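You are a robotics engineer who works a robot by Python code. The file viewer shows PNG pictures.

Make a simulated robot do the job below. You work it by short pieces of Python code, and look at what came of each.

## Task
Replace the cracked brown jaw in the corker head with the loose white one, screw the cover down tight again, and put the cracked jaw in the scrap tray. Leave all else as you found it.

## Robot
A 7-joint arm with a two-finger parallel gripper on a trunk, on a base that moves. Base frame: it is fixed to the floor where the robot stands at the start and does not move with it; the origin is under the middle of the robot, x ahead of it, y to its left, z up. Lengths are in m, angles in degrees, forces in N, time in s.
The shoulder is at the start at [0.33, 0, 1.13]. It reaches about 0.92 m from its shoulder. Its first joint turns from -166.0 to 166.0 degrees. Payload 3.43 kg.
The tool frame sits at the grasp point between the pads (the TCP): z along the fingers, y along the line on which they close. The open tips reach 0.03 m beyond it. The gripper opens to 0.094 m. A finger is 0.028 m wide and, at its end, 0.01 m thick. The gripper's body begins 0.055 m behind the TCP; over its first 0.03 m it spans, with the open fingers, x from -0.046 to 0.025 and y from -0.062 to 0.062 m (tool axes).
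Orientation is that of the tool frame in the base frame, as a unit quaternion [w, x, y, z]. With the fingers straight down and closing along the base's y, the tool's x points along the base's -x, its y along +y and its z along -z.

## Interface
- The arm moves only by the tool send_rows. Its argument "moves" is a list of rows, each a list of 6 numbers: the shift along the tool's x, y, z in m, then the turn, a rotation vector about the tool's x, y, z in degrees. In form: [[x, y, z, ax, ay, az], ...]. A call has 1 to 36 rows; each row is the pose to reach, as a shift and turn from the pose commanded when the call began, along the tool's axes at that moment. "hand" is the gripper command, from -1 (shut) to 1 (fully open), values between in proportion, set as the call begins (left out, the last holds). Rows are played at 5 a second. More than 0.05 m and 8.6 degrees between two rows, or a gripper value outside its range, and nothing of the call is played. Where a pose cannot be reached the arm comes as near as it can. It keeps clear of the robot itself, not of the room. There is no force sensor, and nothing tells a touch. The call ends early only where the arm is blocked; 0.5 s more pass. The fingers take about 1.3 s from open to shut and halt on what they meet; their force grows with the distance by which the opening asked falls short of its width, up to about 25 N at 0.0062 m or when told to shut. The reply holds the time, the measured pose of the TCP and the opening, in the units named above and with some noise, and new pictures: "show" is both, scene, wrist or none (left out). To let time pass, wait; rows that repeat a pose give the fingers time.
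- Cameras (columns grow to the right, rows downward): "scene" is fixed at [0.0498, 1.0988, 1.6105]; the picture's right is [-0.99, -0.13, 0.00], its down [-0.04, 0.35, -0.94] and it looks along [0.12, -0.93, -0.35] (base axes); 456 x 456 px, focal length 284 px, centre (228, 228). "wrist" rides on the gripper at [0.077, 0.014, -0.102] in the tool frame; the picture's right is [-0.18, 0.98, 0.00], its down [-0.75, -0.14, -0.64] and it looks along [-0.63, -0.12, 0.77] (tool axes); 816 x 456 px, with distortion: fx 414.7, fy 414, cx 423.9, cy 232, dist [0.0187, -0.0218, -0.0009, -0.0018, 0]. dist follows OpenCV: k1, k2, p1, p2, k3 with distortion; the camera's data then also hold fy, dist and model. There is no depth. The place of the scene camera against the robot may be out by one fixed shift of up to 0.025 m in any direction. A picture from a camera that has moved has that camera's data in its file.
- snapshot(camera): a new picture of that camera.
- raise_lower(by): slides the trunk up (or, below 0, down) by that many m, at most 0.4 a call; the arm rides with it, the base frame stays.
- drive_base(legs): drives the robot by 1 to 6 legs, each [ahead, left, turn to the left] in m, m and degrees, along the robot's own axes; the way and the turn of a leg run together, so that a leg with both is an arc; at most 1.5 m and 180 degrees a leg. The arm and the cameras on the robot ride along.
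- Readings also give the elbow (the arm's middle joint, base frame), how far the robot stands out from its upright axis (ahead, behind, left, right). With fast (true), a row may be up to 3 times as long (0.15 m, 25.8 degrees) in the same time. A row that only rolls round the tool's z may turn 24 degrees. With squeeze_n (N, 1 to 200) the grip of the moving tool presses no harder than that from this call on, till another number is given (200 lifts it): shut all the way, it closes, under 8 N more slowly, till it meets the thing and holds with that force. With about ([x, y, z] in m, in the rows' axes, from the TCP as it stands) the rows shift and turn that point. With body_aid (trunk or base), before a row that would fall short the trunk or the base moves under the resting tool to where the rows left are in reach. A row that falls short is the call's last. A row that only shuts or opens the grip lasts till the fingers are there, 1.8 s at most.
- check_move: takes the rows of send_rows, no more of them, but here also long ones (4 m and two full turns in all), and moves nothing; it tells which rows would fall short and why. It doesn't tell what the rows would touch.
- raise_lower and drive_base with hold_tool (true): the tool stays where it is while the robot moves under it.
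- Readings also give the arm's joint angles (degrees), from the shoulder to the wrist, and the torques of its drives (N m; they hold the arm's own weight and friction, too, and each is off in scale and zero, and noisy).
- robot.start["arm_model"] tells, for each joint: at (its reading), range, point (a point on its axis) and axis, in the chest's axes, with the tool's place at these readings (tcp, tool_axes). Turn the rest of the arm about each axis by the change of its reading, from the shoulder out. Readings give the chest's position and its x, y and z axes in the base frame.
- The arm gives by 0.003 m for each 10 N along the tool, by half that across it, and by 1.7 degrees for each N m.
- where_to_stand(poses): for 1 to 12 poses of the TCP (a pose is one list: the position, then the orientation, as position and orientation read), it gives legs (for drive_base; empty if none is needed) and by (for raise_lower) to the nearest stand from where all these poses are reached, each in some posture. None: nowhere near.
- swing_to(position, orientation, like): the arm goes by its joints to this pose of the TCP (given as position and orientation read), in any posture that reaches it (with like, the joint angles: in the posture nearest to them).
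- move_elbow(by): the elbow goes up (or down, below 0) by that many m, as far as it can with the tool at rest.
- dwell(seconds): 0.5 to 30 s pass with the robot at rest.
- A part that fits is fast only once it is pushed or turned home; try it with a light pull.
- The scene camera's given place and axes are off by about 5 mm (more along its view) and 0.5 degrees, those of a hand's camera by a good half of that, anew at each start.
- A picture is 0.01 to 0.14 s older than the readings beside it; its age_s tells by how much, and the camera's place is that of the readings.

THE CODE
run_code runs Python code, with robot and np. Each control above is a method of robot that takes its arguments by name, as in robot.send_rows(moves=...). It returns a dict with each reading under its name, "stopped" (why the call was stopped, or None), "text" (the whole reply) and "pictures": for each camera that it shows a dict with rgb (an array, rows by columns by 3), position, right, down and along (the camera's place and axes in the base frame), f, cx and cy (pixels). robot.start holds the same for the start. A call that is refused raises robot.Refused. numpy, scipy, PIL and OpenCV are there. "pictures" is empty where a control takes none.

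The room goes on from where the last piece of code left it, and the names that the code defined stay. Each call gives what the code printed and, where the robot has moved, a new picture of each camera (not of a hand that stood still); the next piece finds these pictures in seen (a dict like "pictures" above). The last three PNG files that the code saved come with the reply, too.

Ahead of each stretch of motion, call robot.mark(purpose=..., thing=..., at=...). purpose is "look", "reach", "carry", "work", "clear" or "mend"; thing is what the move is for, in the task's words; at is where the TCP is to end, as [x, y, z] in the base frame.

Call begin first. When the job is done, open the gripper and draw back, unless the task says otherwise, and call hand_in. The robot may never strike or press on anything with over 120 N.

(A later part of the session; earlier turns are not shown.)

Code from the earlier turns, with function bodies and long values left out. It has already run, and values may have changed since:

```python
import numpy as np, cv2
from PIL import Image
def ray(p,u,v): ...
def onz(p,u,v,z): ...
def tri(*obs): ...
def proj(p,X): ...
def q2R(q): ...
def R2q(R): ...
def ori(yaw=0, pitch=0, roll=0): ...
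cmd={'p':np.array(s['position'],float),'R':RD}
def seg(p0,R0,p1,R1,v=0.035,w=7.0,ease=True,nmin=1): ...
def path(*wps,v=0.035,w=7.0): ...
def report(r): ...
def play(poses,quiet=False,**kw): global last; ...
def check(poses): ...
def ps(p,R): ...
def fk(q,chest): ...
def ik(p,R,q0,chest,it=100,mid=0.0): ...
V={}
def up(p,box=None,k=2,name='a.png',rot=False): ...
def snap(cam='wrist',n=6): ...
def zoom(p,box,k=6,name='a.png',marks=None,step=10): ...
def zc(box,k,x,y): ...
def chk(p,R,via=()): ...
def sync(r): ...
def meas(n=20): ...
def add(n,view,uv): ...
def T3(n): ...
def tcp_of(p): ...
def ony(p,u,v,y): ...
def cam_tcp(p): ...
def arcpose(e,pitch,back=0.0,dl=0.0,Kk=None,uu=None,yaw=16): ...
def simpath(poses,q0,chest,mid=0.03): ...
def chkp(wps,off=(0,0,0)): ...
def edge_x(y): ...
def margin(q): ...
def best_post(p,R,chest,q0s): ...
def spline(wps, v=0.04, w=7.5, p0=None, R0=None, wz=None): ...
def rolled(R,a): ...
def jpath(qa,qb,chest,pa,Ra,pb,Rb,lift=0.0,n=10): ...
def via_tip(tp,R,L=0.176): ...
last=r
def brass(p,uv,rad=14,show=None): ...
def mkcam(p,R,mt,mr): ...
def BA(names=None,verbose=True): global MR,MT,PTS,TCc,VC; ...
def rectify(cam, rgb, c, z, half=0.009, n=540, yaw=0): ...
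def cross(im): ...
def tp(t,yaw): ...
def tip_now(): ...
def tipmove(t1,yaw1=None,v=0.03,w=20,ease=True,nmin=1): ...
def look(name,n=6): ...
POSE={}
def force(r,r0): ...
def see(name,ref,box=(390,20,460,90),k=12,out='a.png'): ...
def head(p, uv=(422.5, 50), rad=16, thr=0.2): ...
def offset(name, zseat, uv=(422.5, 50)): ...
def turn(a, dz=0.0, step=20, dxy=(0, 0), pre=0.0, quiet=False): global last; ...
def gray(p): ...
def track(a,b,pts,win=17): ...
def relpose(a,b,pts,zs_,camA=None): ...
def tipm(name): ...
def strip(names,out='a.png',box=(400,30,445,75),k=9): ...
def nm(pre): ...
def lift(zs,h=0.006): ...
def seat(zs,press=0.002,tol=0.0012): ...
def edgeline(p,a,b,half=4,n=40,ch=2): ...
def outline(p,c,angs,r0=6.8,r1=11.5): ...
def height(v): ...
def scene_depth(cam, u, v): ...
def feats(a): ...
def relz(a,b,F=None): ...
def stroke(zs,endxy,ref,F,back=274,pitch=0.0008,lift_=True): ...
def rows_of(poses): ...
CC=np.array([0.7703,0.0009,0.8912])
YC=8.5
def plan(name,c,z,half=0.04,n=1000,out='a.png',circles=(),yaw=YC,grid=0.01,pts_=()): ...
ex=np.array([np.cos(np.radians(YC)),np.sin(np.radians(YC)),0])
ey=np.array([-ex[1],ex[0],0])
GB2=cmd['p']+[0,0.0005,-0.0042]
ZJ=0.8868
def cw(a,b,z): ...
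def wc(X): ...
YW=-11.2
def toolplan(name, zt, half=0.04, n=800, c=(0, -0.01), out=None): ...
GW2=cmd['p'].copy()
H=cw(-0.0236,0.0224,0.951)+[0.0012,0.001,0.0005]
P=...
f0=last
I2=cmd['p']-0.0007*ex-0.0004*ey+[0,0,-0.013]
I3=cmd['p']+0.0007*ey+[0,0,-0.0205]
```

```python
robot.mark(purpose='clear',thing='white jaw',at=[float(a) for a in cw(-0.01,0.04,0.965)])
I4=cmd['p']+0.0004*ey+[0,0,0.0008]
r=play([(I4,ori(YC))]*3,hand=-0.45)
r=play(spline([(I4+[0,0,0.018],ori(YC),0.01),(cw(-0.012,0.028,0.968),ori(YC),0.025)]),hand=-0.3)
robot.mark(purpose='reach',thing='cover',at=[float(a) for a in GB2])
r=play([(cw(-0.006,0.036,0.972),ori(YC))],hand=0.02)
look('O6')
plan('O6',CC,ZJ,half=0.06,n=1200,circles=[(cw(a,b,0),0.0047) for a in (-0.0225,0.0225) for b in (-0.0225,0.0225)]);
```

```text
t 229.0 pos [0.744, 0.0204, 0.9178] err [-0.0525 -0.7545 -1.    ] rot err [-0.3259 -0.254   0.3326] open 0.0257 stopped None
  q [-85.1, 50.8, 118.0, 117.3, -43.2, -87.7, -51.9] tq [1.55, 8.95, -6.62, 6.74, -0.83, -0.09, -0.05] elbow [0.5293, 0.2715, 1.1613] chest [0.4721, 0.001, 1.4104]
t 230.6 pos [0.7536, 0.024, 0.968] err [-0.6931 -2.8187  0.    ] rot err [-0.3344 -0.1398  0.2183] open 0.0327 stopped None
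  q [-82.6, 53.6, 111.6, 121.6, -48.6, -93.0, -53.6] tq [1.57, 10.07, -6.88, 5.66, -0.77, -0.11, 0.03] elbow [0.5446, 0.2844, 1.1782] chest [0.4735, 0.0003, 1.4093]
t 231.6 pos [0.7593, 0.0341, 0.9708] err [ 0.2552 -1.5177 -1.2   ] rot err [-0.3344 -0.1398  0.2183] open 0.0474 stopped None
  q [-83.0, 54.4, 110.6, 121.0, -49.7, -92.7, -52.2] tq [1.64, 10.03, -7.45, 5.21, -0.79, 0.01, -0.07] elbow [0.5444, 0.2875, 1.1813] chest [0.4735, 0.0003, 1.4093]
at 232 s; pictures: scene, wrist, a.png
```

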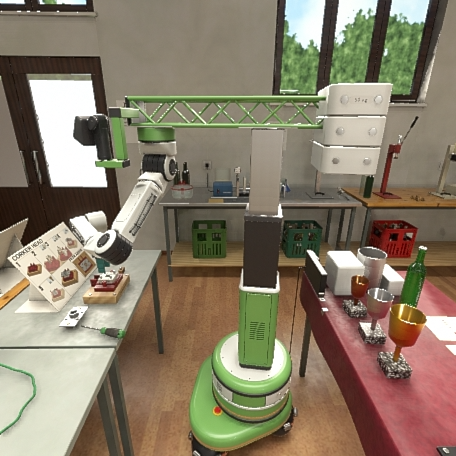

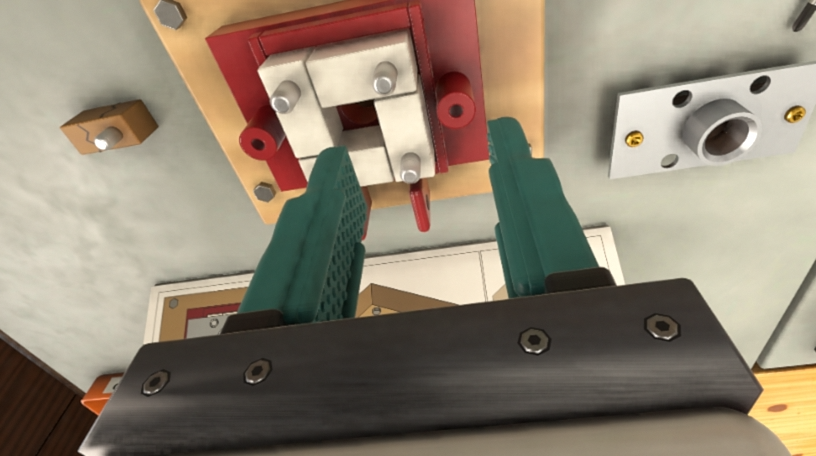

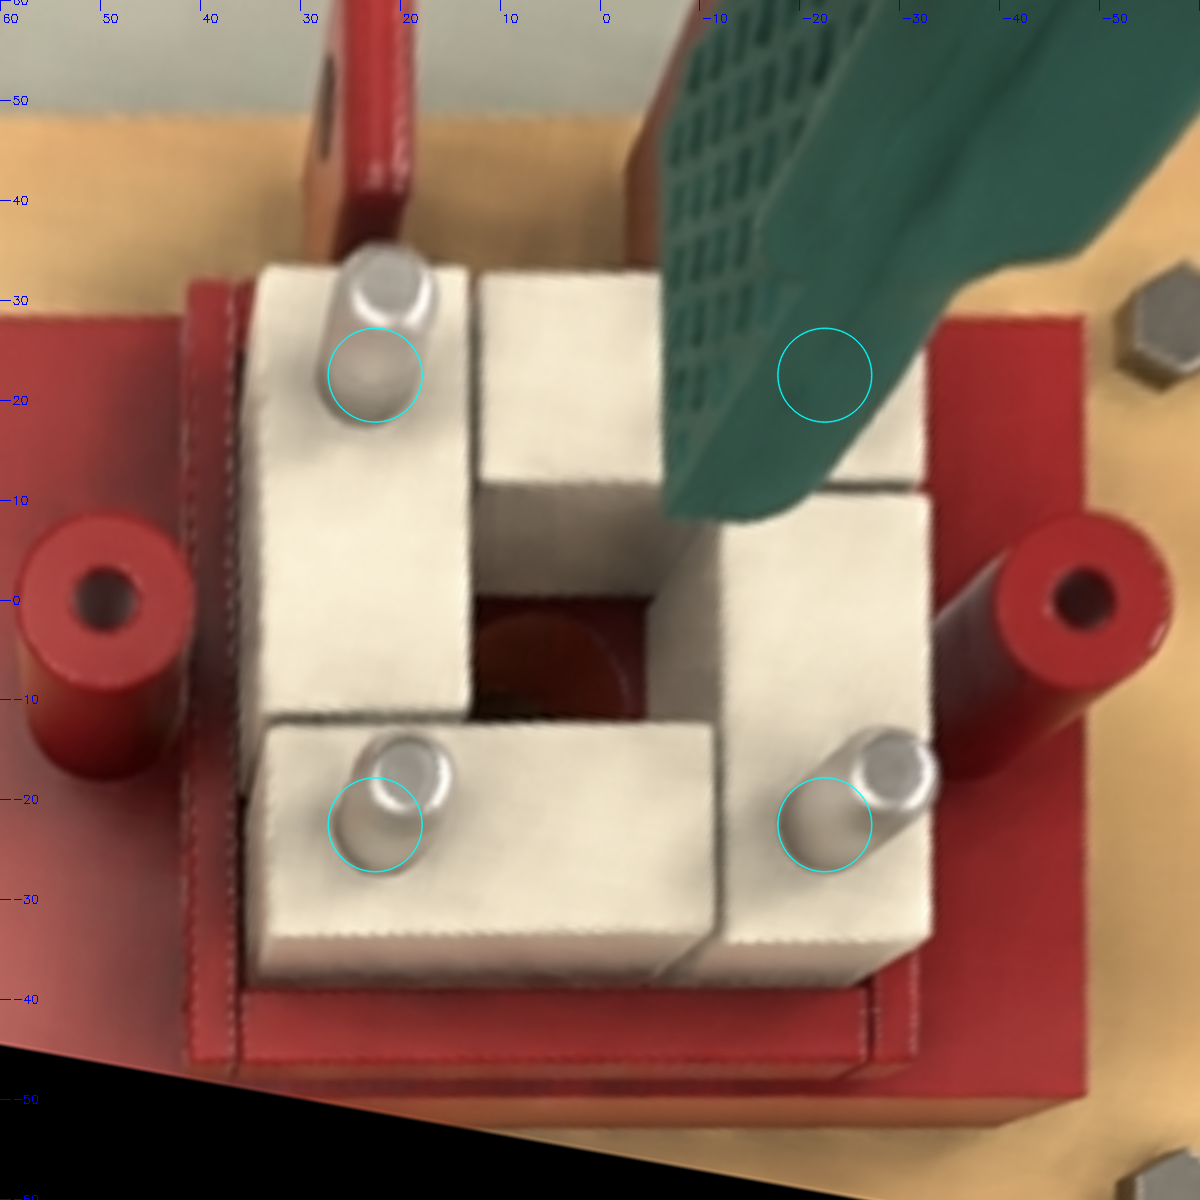

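```python
import inspect
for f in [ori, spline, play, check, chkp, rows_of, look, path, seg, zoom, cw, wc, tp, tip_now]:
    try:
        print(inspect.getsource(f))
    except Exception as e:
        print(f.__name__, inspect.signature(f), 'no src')
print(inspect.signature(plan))
for n in ['C1','C2','C3','C4','C5','C6','B1','B2','B3']:
    p,R=POSE[n];print(n,p.round(4),R.as_euler('zyx',degrees=True).round(2))
print(BA,PTS)
```

```text
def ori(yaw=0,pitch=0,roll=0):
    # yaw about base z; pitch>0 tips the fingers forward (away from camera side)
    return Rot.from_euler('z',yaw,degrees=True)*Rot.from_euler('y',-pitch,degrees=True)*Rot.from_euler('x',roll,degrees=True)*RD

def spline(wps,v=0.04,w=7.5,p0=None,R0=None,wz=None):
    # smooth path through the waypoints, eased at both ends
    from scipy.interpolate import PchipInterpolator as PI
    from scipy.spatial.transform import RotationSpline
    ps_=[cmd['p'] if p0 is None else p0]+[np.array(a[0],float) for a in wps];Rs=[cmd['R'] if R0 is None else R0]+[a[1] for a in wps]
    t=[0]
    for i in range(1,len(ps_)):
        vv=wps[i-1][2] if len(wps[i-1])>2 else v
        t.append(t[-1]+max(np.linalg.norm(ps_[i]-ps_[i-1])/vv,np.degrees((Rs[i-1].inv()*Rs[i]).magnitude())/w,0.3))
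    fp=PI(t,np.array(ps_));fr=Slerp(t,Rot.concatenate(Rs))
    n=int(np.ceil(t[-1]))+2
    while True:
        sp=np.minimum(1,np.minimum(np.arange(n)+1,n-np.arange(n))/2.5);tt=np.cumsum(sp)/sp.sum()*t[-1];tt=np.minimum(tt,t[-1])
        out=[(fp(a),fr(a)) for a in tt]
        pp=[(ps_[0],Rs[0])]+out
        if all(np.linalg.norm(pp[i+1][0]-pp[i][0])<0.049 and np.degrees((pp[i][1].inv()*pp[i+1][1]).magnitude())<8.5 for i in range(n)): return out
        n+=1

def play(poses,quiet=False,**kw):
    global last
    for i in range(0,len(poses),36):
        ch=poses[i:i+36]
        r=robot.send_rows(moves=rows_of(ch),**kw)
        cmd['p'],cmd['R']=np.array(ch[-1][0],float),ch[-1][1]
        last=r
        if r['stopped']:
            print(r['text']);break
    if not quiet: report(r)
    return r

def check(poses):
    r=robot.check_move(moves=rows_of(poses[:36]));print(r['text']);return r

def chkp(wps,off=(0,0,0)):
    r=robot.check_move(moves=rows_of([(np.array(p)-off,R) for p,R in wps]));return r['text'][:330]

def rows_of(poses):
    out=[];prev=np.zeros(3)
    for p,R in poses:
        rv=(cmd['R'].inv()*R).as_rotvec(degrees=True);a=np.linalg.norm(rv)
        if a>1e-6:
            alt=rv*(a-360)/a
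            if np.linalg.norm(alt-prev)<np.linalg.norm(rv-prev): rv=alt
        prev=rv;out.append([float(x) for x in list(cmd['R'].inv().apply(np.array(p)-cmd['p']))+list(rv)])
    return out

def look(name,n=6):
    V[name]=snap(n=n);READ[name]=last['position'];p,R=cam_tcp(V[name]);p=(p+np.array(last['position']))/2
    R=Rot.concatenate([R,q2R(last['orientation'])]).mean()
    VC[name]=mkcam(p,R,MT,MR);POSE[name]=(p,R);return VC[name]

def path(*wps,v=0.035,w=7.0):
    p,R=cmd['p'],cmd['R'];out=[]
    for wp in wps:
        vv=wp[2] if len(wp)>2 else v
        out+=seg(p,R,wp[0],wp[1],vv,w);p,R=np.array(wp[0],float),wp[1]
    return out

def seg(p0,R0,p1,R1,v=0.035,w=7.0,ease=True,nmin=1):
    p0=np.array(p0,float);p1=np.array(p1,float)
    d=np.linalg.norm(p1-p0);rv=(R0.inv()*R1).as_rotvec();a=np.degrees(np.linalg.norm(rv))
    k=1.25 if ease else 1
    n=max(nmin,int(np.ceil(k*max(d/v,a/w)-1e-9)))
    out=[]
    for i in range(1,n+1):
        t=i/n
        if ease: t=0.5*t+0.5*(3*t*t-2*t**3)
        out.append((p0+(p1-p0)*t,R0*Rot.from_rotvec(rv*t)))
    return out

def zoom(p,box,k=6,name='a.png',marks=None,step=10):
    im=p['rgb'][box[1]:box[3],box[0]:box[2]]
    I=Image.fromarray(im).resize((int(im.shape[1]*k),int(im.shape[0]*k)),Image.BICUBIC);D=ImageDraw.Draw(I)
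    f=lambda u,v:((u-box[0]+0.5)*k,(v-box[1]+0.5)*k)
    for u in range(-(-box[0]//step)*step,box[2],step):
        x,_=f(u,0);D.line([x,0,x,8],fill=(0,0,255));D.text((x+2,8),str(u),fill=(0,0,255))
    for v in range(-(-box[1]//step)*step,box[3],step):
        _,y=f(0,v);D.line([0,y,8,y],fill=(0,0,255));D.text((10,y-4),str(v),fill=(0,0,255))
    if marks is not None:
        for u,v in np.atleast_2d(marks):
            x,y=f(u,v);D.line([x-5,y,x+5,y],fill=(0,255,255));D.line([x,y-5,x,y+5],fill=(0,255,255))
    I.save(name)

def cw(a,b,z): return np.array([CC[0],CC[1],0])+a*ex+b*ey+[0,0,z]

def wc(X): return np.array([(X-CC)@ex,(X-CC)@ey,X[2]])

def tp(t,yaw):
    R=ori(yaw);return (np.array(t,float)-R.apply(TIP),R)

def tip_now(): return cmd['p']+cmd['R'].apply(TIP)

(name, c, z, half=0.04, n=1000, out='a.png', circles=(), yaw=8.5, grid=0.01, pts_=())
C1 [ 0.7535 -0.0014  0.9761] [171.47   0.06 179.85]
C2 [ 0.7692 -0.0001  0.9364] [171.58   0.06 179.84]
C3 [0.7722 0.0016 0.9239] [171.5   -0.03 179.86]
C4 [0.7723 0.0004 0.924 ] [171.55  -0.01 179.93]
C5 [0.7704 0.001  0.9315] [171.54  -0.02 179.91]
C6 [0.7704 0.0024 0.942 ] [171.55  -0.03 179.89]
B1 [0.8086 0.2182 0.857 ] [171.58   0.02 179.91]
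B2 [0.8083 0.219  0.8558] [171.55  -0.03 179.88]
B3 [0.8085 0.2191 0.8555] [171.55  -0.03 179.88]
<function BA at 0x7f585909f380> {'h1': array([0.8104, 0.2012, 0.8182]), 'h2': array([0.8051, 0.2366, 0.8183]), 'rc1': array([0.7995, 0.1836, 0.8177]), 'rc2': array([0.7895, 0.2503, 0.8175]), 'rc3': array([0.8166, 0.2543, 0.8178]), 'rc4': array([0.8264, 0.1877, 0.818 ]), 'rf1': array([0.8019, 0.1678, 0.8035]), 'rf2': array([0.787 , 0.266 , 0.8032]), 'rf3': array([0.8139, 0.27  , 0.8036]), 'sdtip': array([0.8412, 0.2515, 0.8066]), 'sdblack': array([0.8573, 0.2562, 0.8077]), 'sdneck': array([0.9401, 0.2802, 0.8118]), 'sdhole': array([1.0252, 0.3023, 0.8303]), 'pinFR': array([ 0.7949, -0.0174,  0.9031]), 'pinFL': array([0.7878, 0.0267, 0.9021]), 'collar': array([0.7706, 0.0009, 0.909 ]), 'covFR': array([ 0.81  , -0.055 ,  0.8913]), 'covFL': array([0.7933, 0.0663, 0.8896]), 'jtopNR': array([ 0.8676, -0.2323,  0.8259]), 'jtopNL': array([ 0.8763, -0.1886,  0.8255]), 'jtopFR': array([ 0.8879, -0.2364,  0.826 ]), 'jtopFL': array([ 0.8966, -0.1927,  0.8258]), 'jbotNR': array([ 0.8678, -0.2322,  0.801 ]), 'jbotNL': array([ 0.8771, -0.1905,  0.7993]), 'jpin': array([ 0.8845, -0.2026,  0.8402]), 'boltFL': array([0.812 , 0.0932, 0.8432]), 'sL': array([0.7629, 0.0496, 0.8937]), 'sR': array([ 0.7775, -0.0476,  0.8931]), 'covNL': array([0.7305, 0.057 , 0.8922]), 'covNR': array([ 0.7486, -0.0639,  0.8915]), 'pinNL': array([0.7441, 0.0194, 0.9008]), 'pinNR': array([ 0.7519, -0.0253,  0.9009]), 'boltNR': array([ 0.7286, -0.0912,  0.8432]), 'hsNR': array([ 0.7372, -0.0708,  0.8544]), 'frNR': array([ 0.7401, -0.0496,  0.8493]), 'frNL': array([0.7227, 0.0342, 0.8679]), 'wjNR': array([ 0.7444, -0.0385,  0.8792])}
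at 232 s; pictures: none, as the robot has not moved
```

```python
look('N1',4)
ims=[V[n]['rgb'] for n in ['B2','B3','N1','C4']]
Image.fromarray(np.vstack([np.hstack(ims[:2]),np.hstack(ims[2:])])).save('m.png')
s=snap('scene',4);Image.fromarray(s['rgb']).resize((912,912),Image.BICUBIC).save('s.png')
```

```text
at 232 s; pictures: m.png, s.png
```

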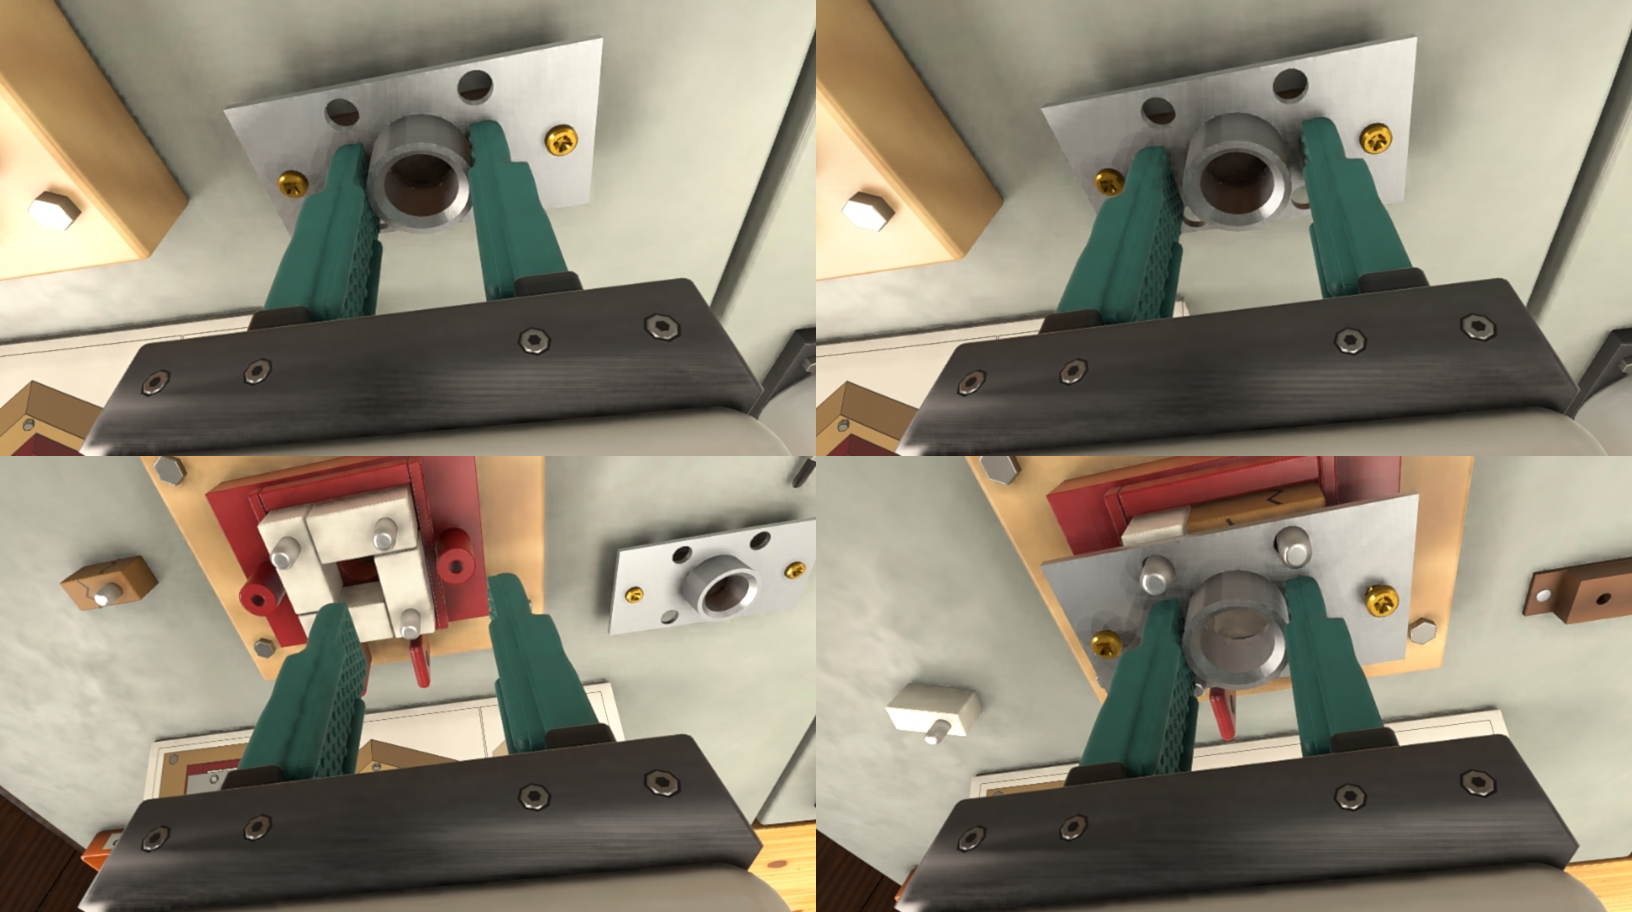

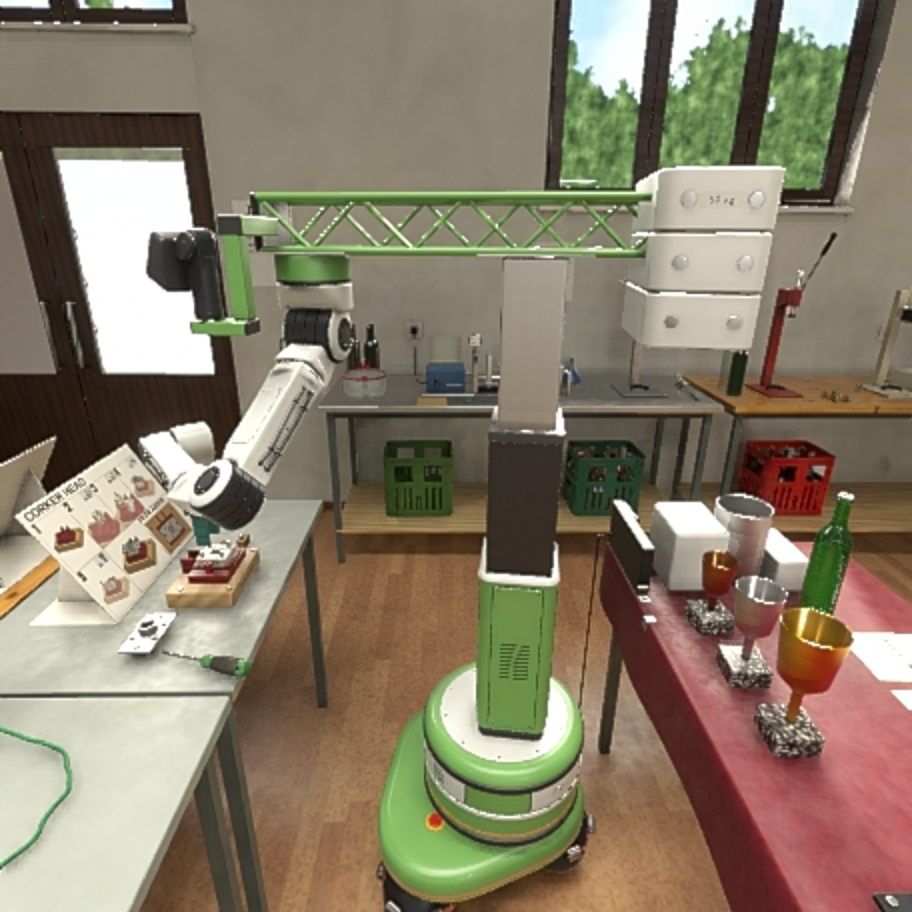

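```python
Image.fromarray(V['card']['rgb']).resize((1632,912),Image.BICUBIC).save('card.png')
zoom(V['N1'],(200,0,520,250),4,'z.png',step=50)
```

```text
at 232 s; pictures: card.png, z.png
```

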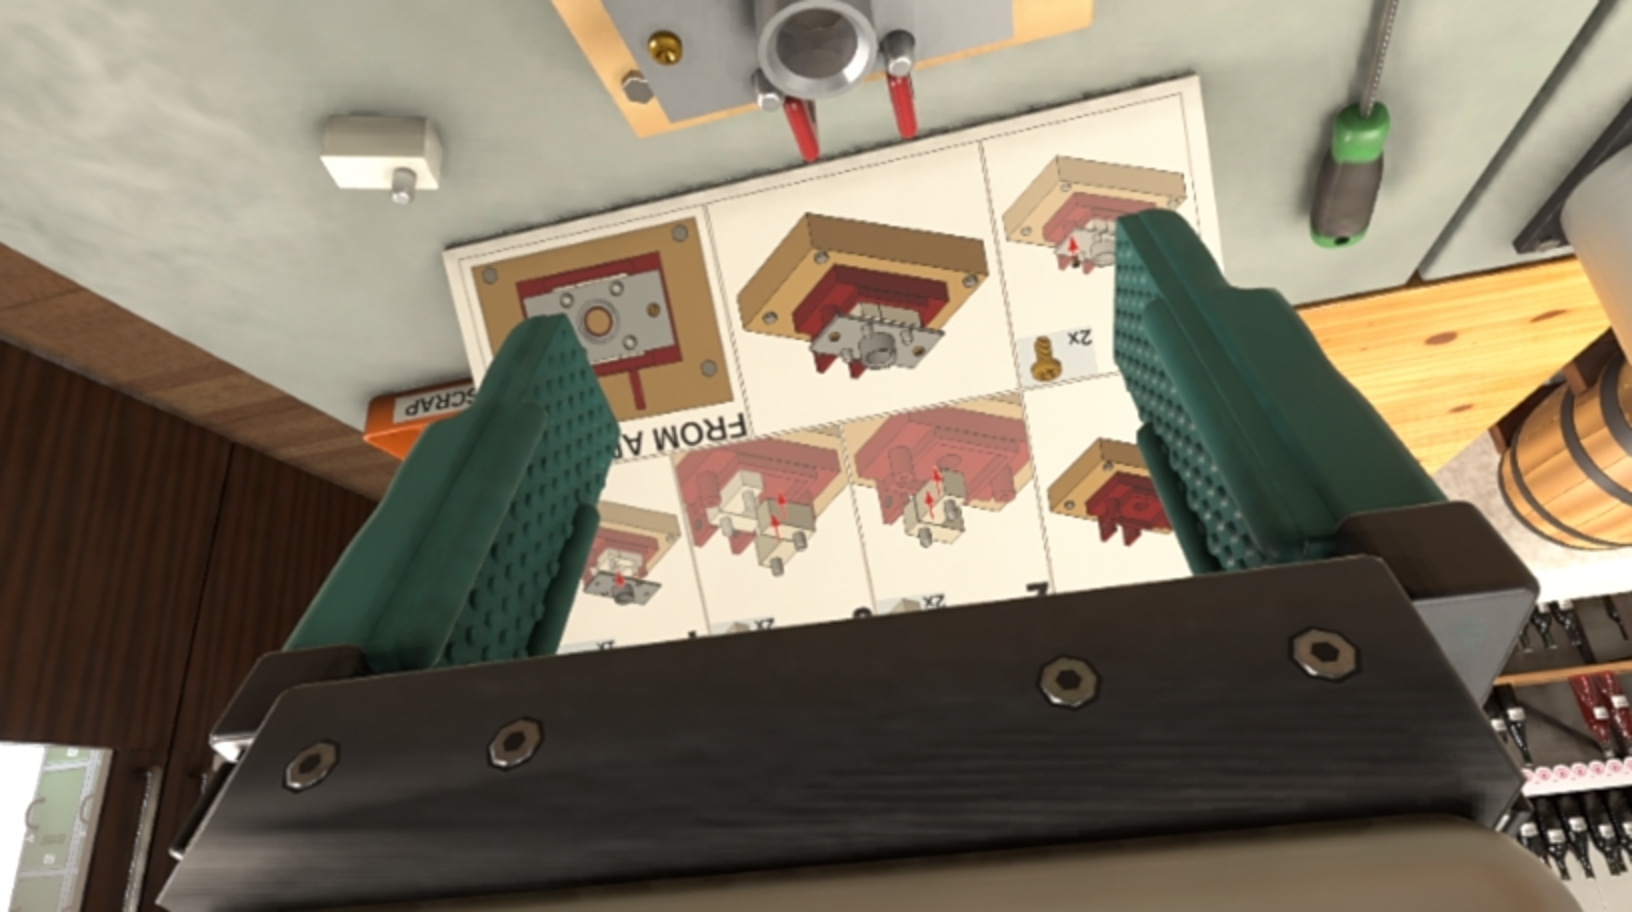

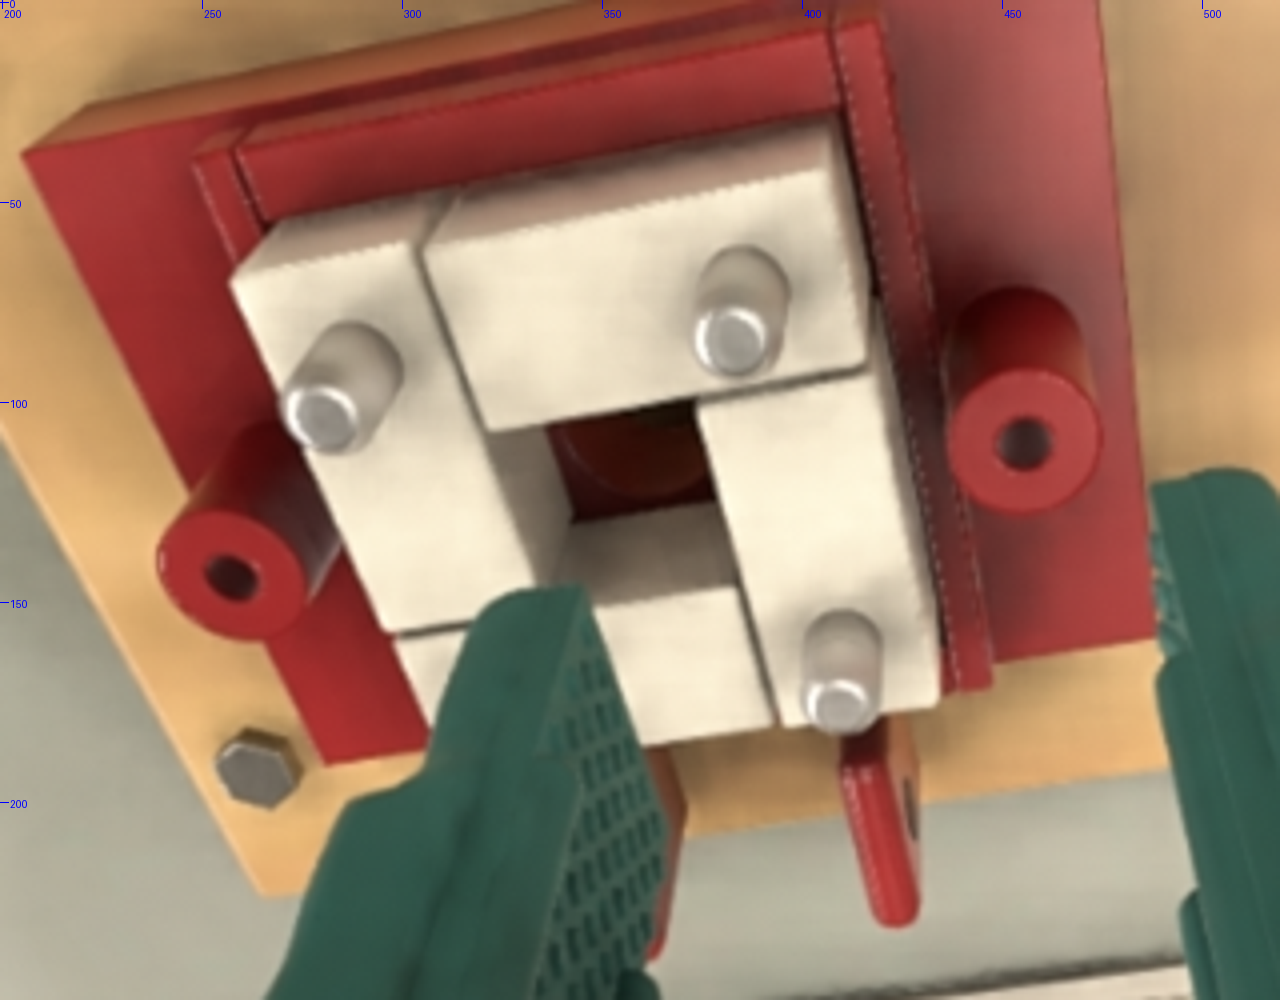

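```python
robot.mark(purpose='reach',thing='cover',at=[0.8085,0.2192,0.855])
R=ori(8.5)
P=spline([((0.79,0.15,0.955),R),((0.808,0.212,0.915),R),((GB2[0],GB2[1],0.878),R,0.02)],v=0.035)
check(P)
play(P,hand=0.05)
look('K1',4)
c=np.array([0.8083,0.2193,0.839])
plan('K1',c,0.8385,0.07,1000,'a.png',circles=[(c,0.0182)],pts_=[POSE['K1'][0]])
print(POSE['K1'][0])
```

```text
every row is in reach
t 233.9 pos [0.8091, 0.2183, 0.8748] err [-0.8717 -2.3312 -3.2   ] rot err [-0.3344 -0.1398  0.2183] open 0.0494 stopped None
  q [-89.8, 57.1, 109.5, 88.5, -56.2, -72.7, -18.4] tq [1.22, 14.09, -8.23, 4.78, -0.7, 0.0, -0.04] elbow [0.5117, 0.3061, 1.1971] chest [0.4736, 0.0004, 1.4091]
[0.8085 0.2182 0.8749]
at 234 s; pictures: scene, wrist, a.png
```

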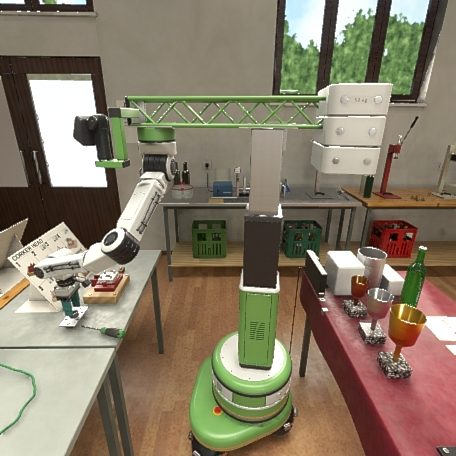

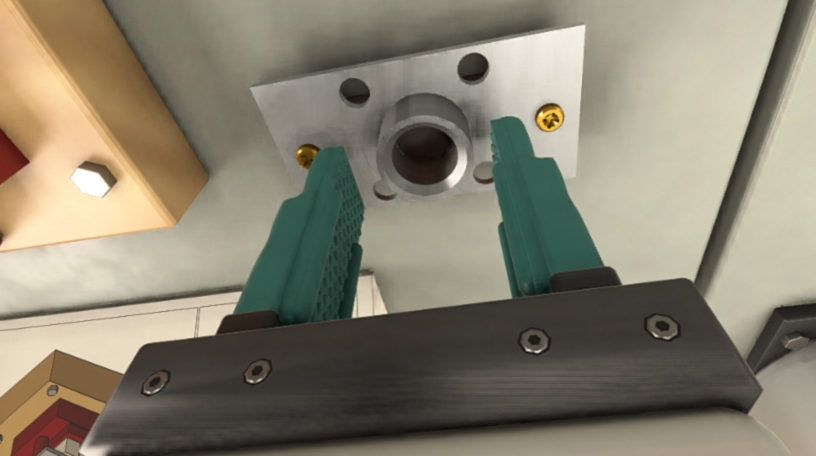

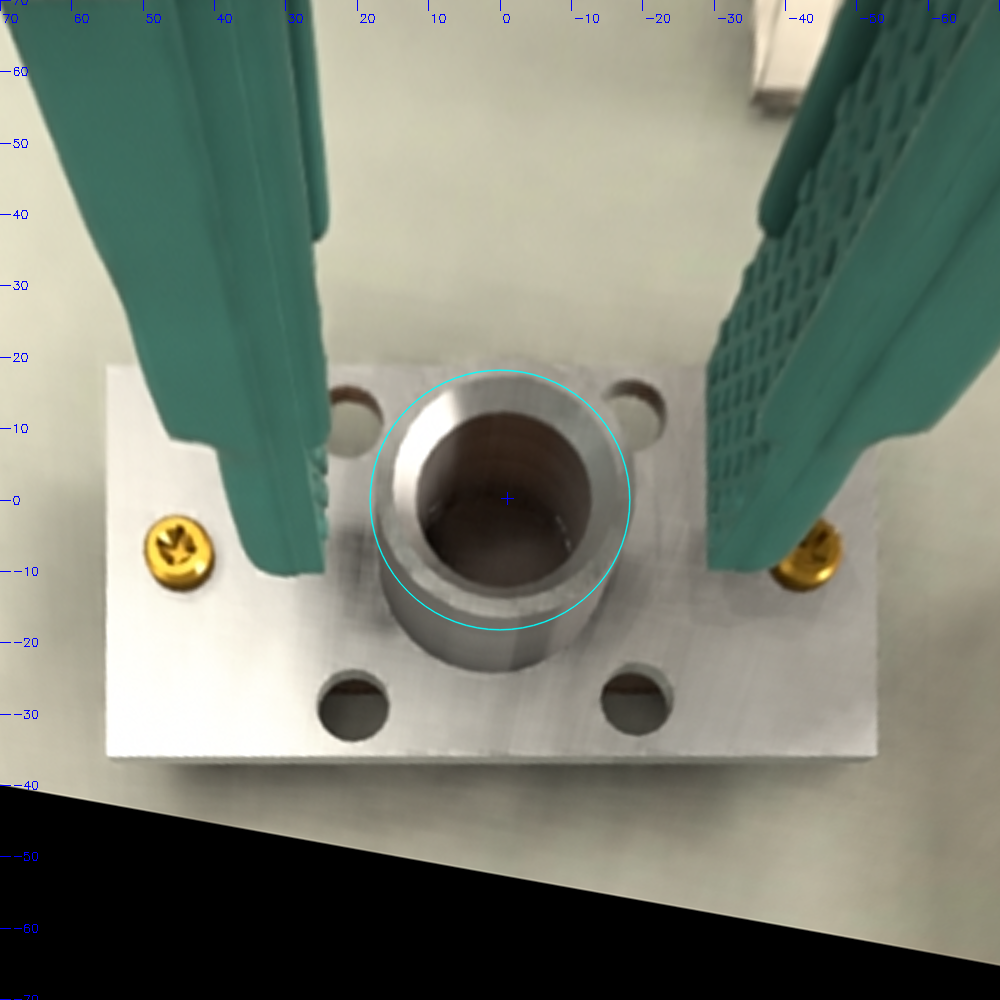

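```python
P=seg(cmd['p'],cmd['R'],(0.8096,0.2212,0.8575),ori(8.5),v=0.008)
play(P)
play([(cmd['p'],cmd['R'])],hand=-1)
look('K2',4)
toolplan('K2',0.016,half=0.07,n=900,c=(0,0),out='a.png')
print(POSE['K2'][0])
ims=[V[n]['rgb'] for n in ['B2','K2']]
Image.fromarray(np.hstack(ims)).save('m.png')
```

```text
t 235.0 pos [0.8076, 0.2195, 0.8558] err [-2.  -1.7 -1.7] rot err [-0.2201 -0.1313  0.2183] open 0.0494 stopped None
  q [-89.3, 55.4, 110.0, 85.4, -55.2, -70.7, -17.0] tq [1.77, 14.46, -8.35, 4.38, -0.73, 0.01, -0.08] elbow [0.5129, 0.3001, 1.189] chest [0.4736, 0.0004, 1.4091]
t 236.2 pos [0.8071, 0.2199, 0.8553] err [-2.5 -1.3 -2.2] rot err [-0.2201 -0.1313  0.2183] open 0.0358 stopped None
  q [-89.5, 55.4, 110.1, 85.4, -55.2, -70.7, -16.9] tq [1.44, 14.82, -8.61, 4.64, -0.83, -0.21, -0.09] elbow [0.5084, 0.2963, 1.1862] chest [0.4736, 0.0004, 1.4091]
[0.8072 0.2193 0.8555]
at 236 s; pictures: scene, wrist, a.png, m.png
```

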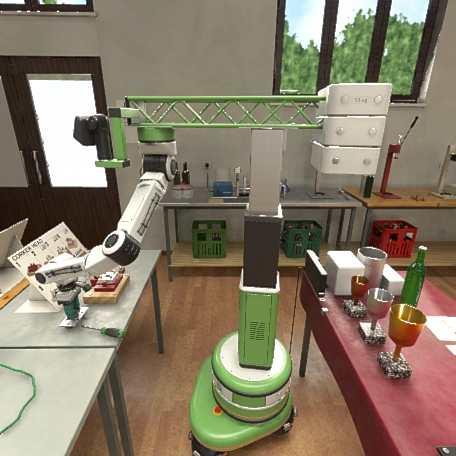

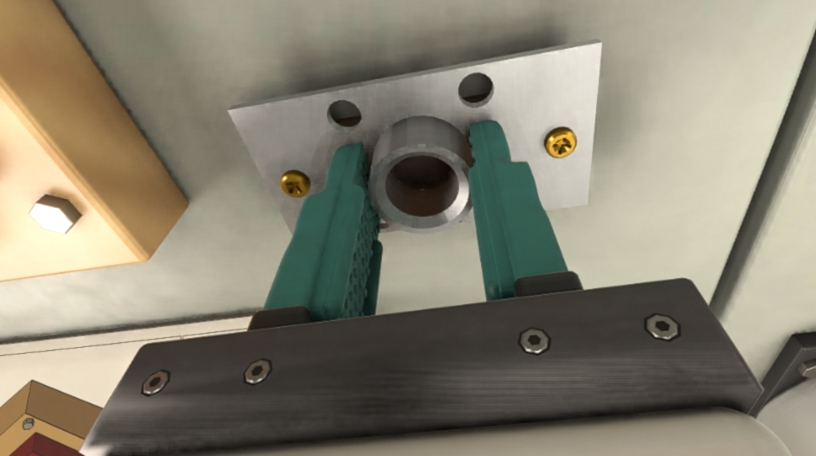

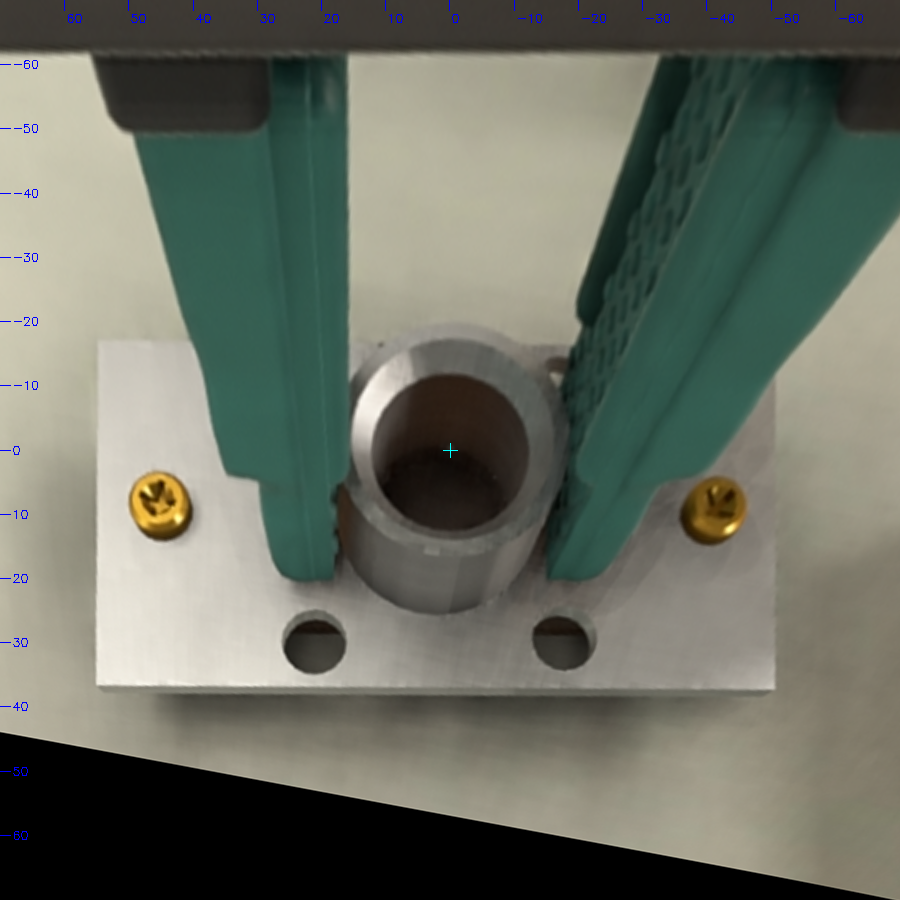

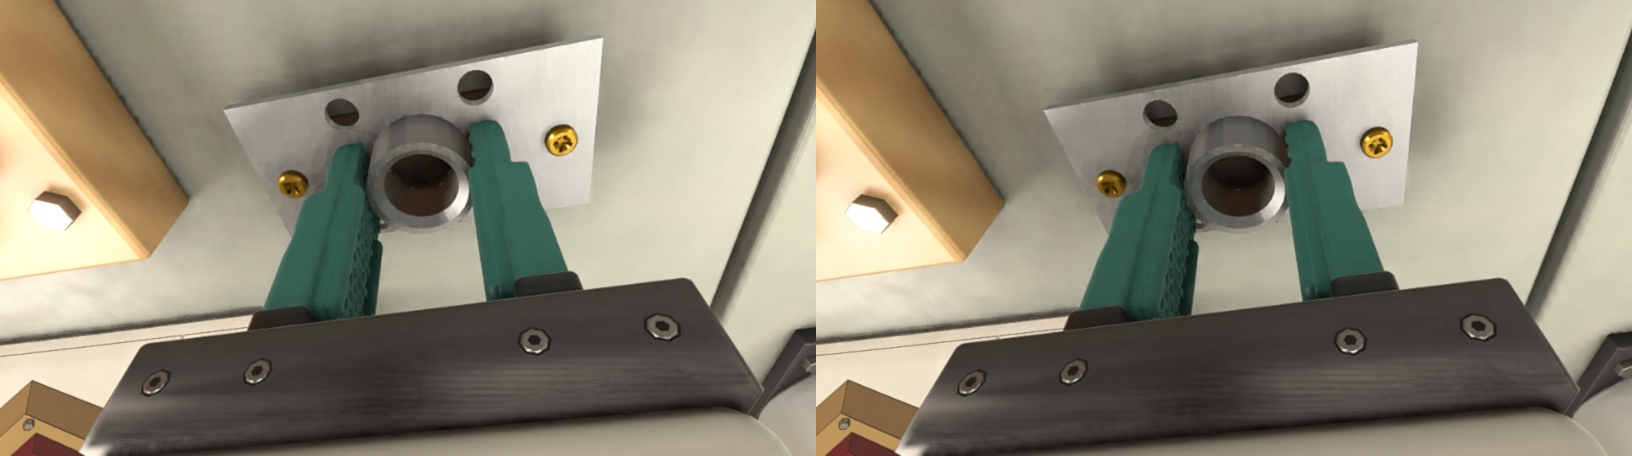

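```python
robot.mark(purpose='carry',thing='cover',at=[0.7703,0.0012,0.925])
R=ori(8.5);p0=cmd['p'].copy()
P=spline([(p0+[0,0,0.025],R,0.015),((0.805,0.205,0.935),R),((0.79,0.14,0.968),R),((0.775,0.03,0.968),R),((0.7705,0.002,0.947),R,0.015)],v=0.03)
check(P)
play(P)
look('K3',6)
print(POSE['K3'][0])
ims=[V[n]['rgb'] for n in ['C6','K3']]
Image.fromarray(np.hstack(ims)).save('m.png')
```

```text
every row is in reach
t 239.6 pos [0.7703, -0.0001, 0.9472] err [-0.2 -2.1  0.2] rot err [-0.3259 -0.254   0.3326] open 0.0358 stopped None
  q [-77.5, 50.5, 110.9, 117.1, -46.3, -92.4, -54.8] tq [1.54, 9.2, -8.03, 6.18, -1.11, -0.07, 0.03] elbow [0.5652, 0.2647, 1.1662] chest [0.4733, 0.0007, 1.4096]
[ 0.7694 -0.0001  0.9475]
at 240 s; pictures: scene, wrist, m.png
```

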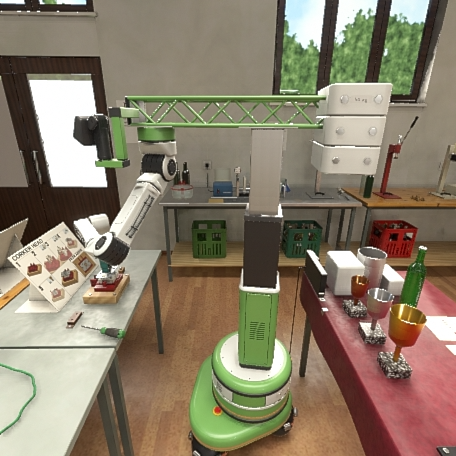

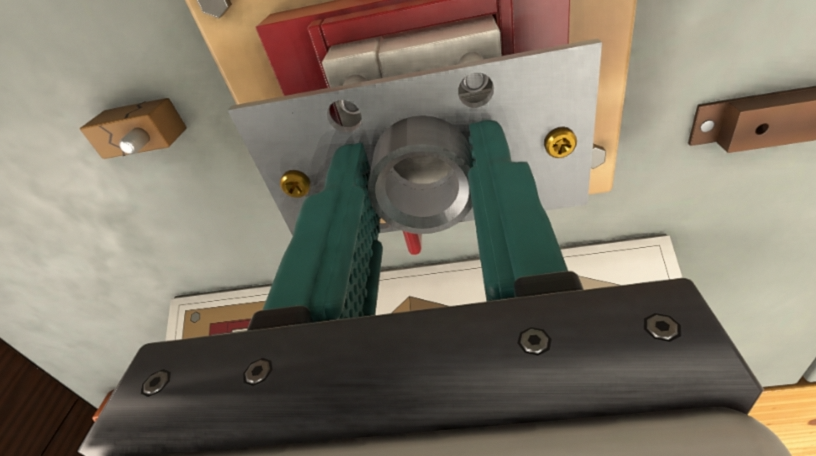

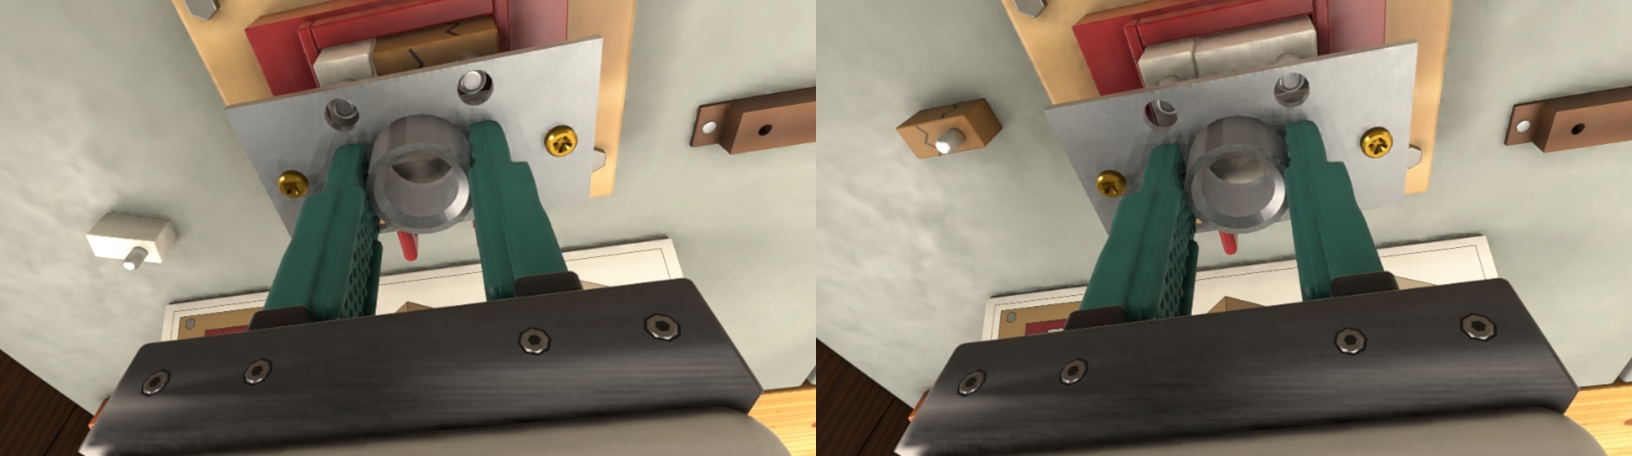

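```python
zoom(V['K3'],(315,60,515,140),7,'z.png',step=10)
zoom(V['C6'],(315,60,515,140),7,'z2.png',step=10)
a=np.array(Image.open('z.png'));b=np.array(Image.open('z2.png'))
Image.fromarray(np.vstack([a,b])).save('z.png')
import os;os.remove('z2.png')
```

```text
at 240 s; pictures: z.png
```

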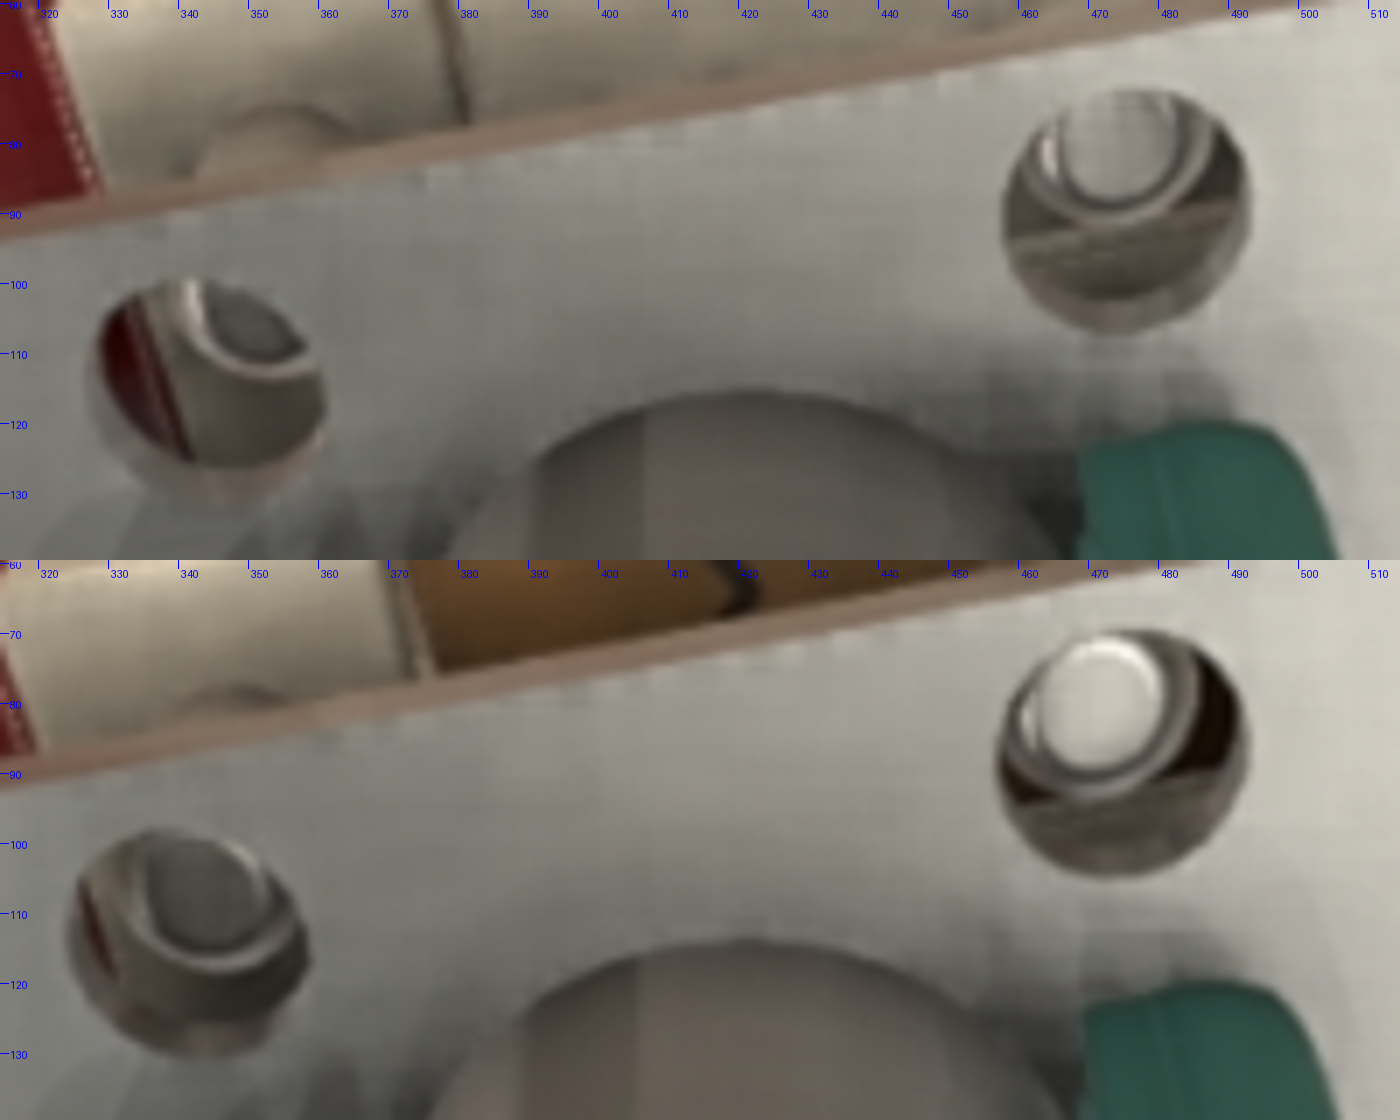

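```python
def holes_pins(name,hp,pp,zt):
    p,R=POSE[name]
    for h_,q_ in zip(hp,pp):
        H=p+R.apply(onz(TCc,*h_,zt));Pn=onz(VC[name],*q_,0.901)
        print(name,'hole',(wc(H)*1000).round(1),'pin',(wc(Pn)*1000).round(1),'d',((wc(Pn)-wc(H))*1000).round(1))
holes_pins('K3',[(343.8,115.3),(475.5,89.7)],[(350.5,103.5),(474.3,79.7)],0.0343)
holes_pins('C6',[(341.5,114.3),(475,87.2)],[(343.5,106.5),(471.7,80.3)],0.0328)
for nme,zt in (('K3',0.0343),('C6',0.0328)):
    p,R=POSE[nme]
    for uv in ([(295,184),(561,142)] if nme=='K3' else [(293,184),(561,140)]):
        hd=head(V[nme],uv,rad=24);print(nme,hd,(wc(p+R.apply(onz(TCc,*hd[0],zt-0.002)))*1000).round(1))
```

```text
K3 hole [-22.9 -24.1 913.3] pin [-21.8 -23.9 901. ] d [  1.1   0.3 -12.3]
K3 hole [-23.8  21.  913. ] pin [-22.5  21.5 901. ] d [  1.2   0.5 -12. ]
C6 hole [-22.9 -21.8 909.3] pin [-22.2 -22.6 901. ] d [ 0.7 -0.8 -8.3]
C6 hole [-23.8  23.4 909.2] pin [-23.1  23.  901. ] d [ 0.7 -0.4 -8.2]
K3 (array([294.44, 186.9 ]), np.float64(30.62)) [  0.6 -50.7 915.5]
K3 (array([560.12, 145.07]), np.float64(32.5)) [  0.6  48.3 914.9]
C6 (array([292.38, 187.5 ]), np.float64(31.25)) [  0.8 -48.4 911.3]
C6 (array([560.56, 143.68]), np.float64(33.12)) [  0.8  50.5 911.2]
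at 240 s; pictures: none, as the robot has not moved
```

```python
tgt=cmd['p']+0.0012*ex+0.0005*ey;tgt[2]=0.939
play(seg(cmd['p'],cmd['R'],tgt,ori(8.5),v=0.004))
look('K4',6);print(POSE['K4'][0])
zoom(V['K4'],(315,60,515,140),7,'z.png',step=10)
```

```text
t 240.7 pos [0.7694, 0.0001, 0.9402] err [-2.2129 -2.5719  1.2   ] rot err [-0.3344 -0.1398  0.2183] open 0.0358 stopped None
  q [-77.7, 50.2, 111.5, 116.0, -45.7, -91.2, -54.2] tq [1.63, 9.76, -8.0, 6.63, -1.08, -0.04, -0.01] elbow [0.5684, 0.2613, 1.1623] chest [0.4732, 0.0007, 1.4096]
[0.7704 0.0006 0.9402]
at 241 s; pictures: scene, wrist, z.png
```

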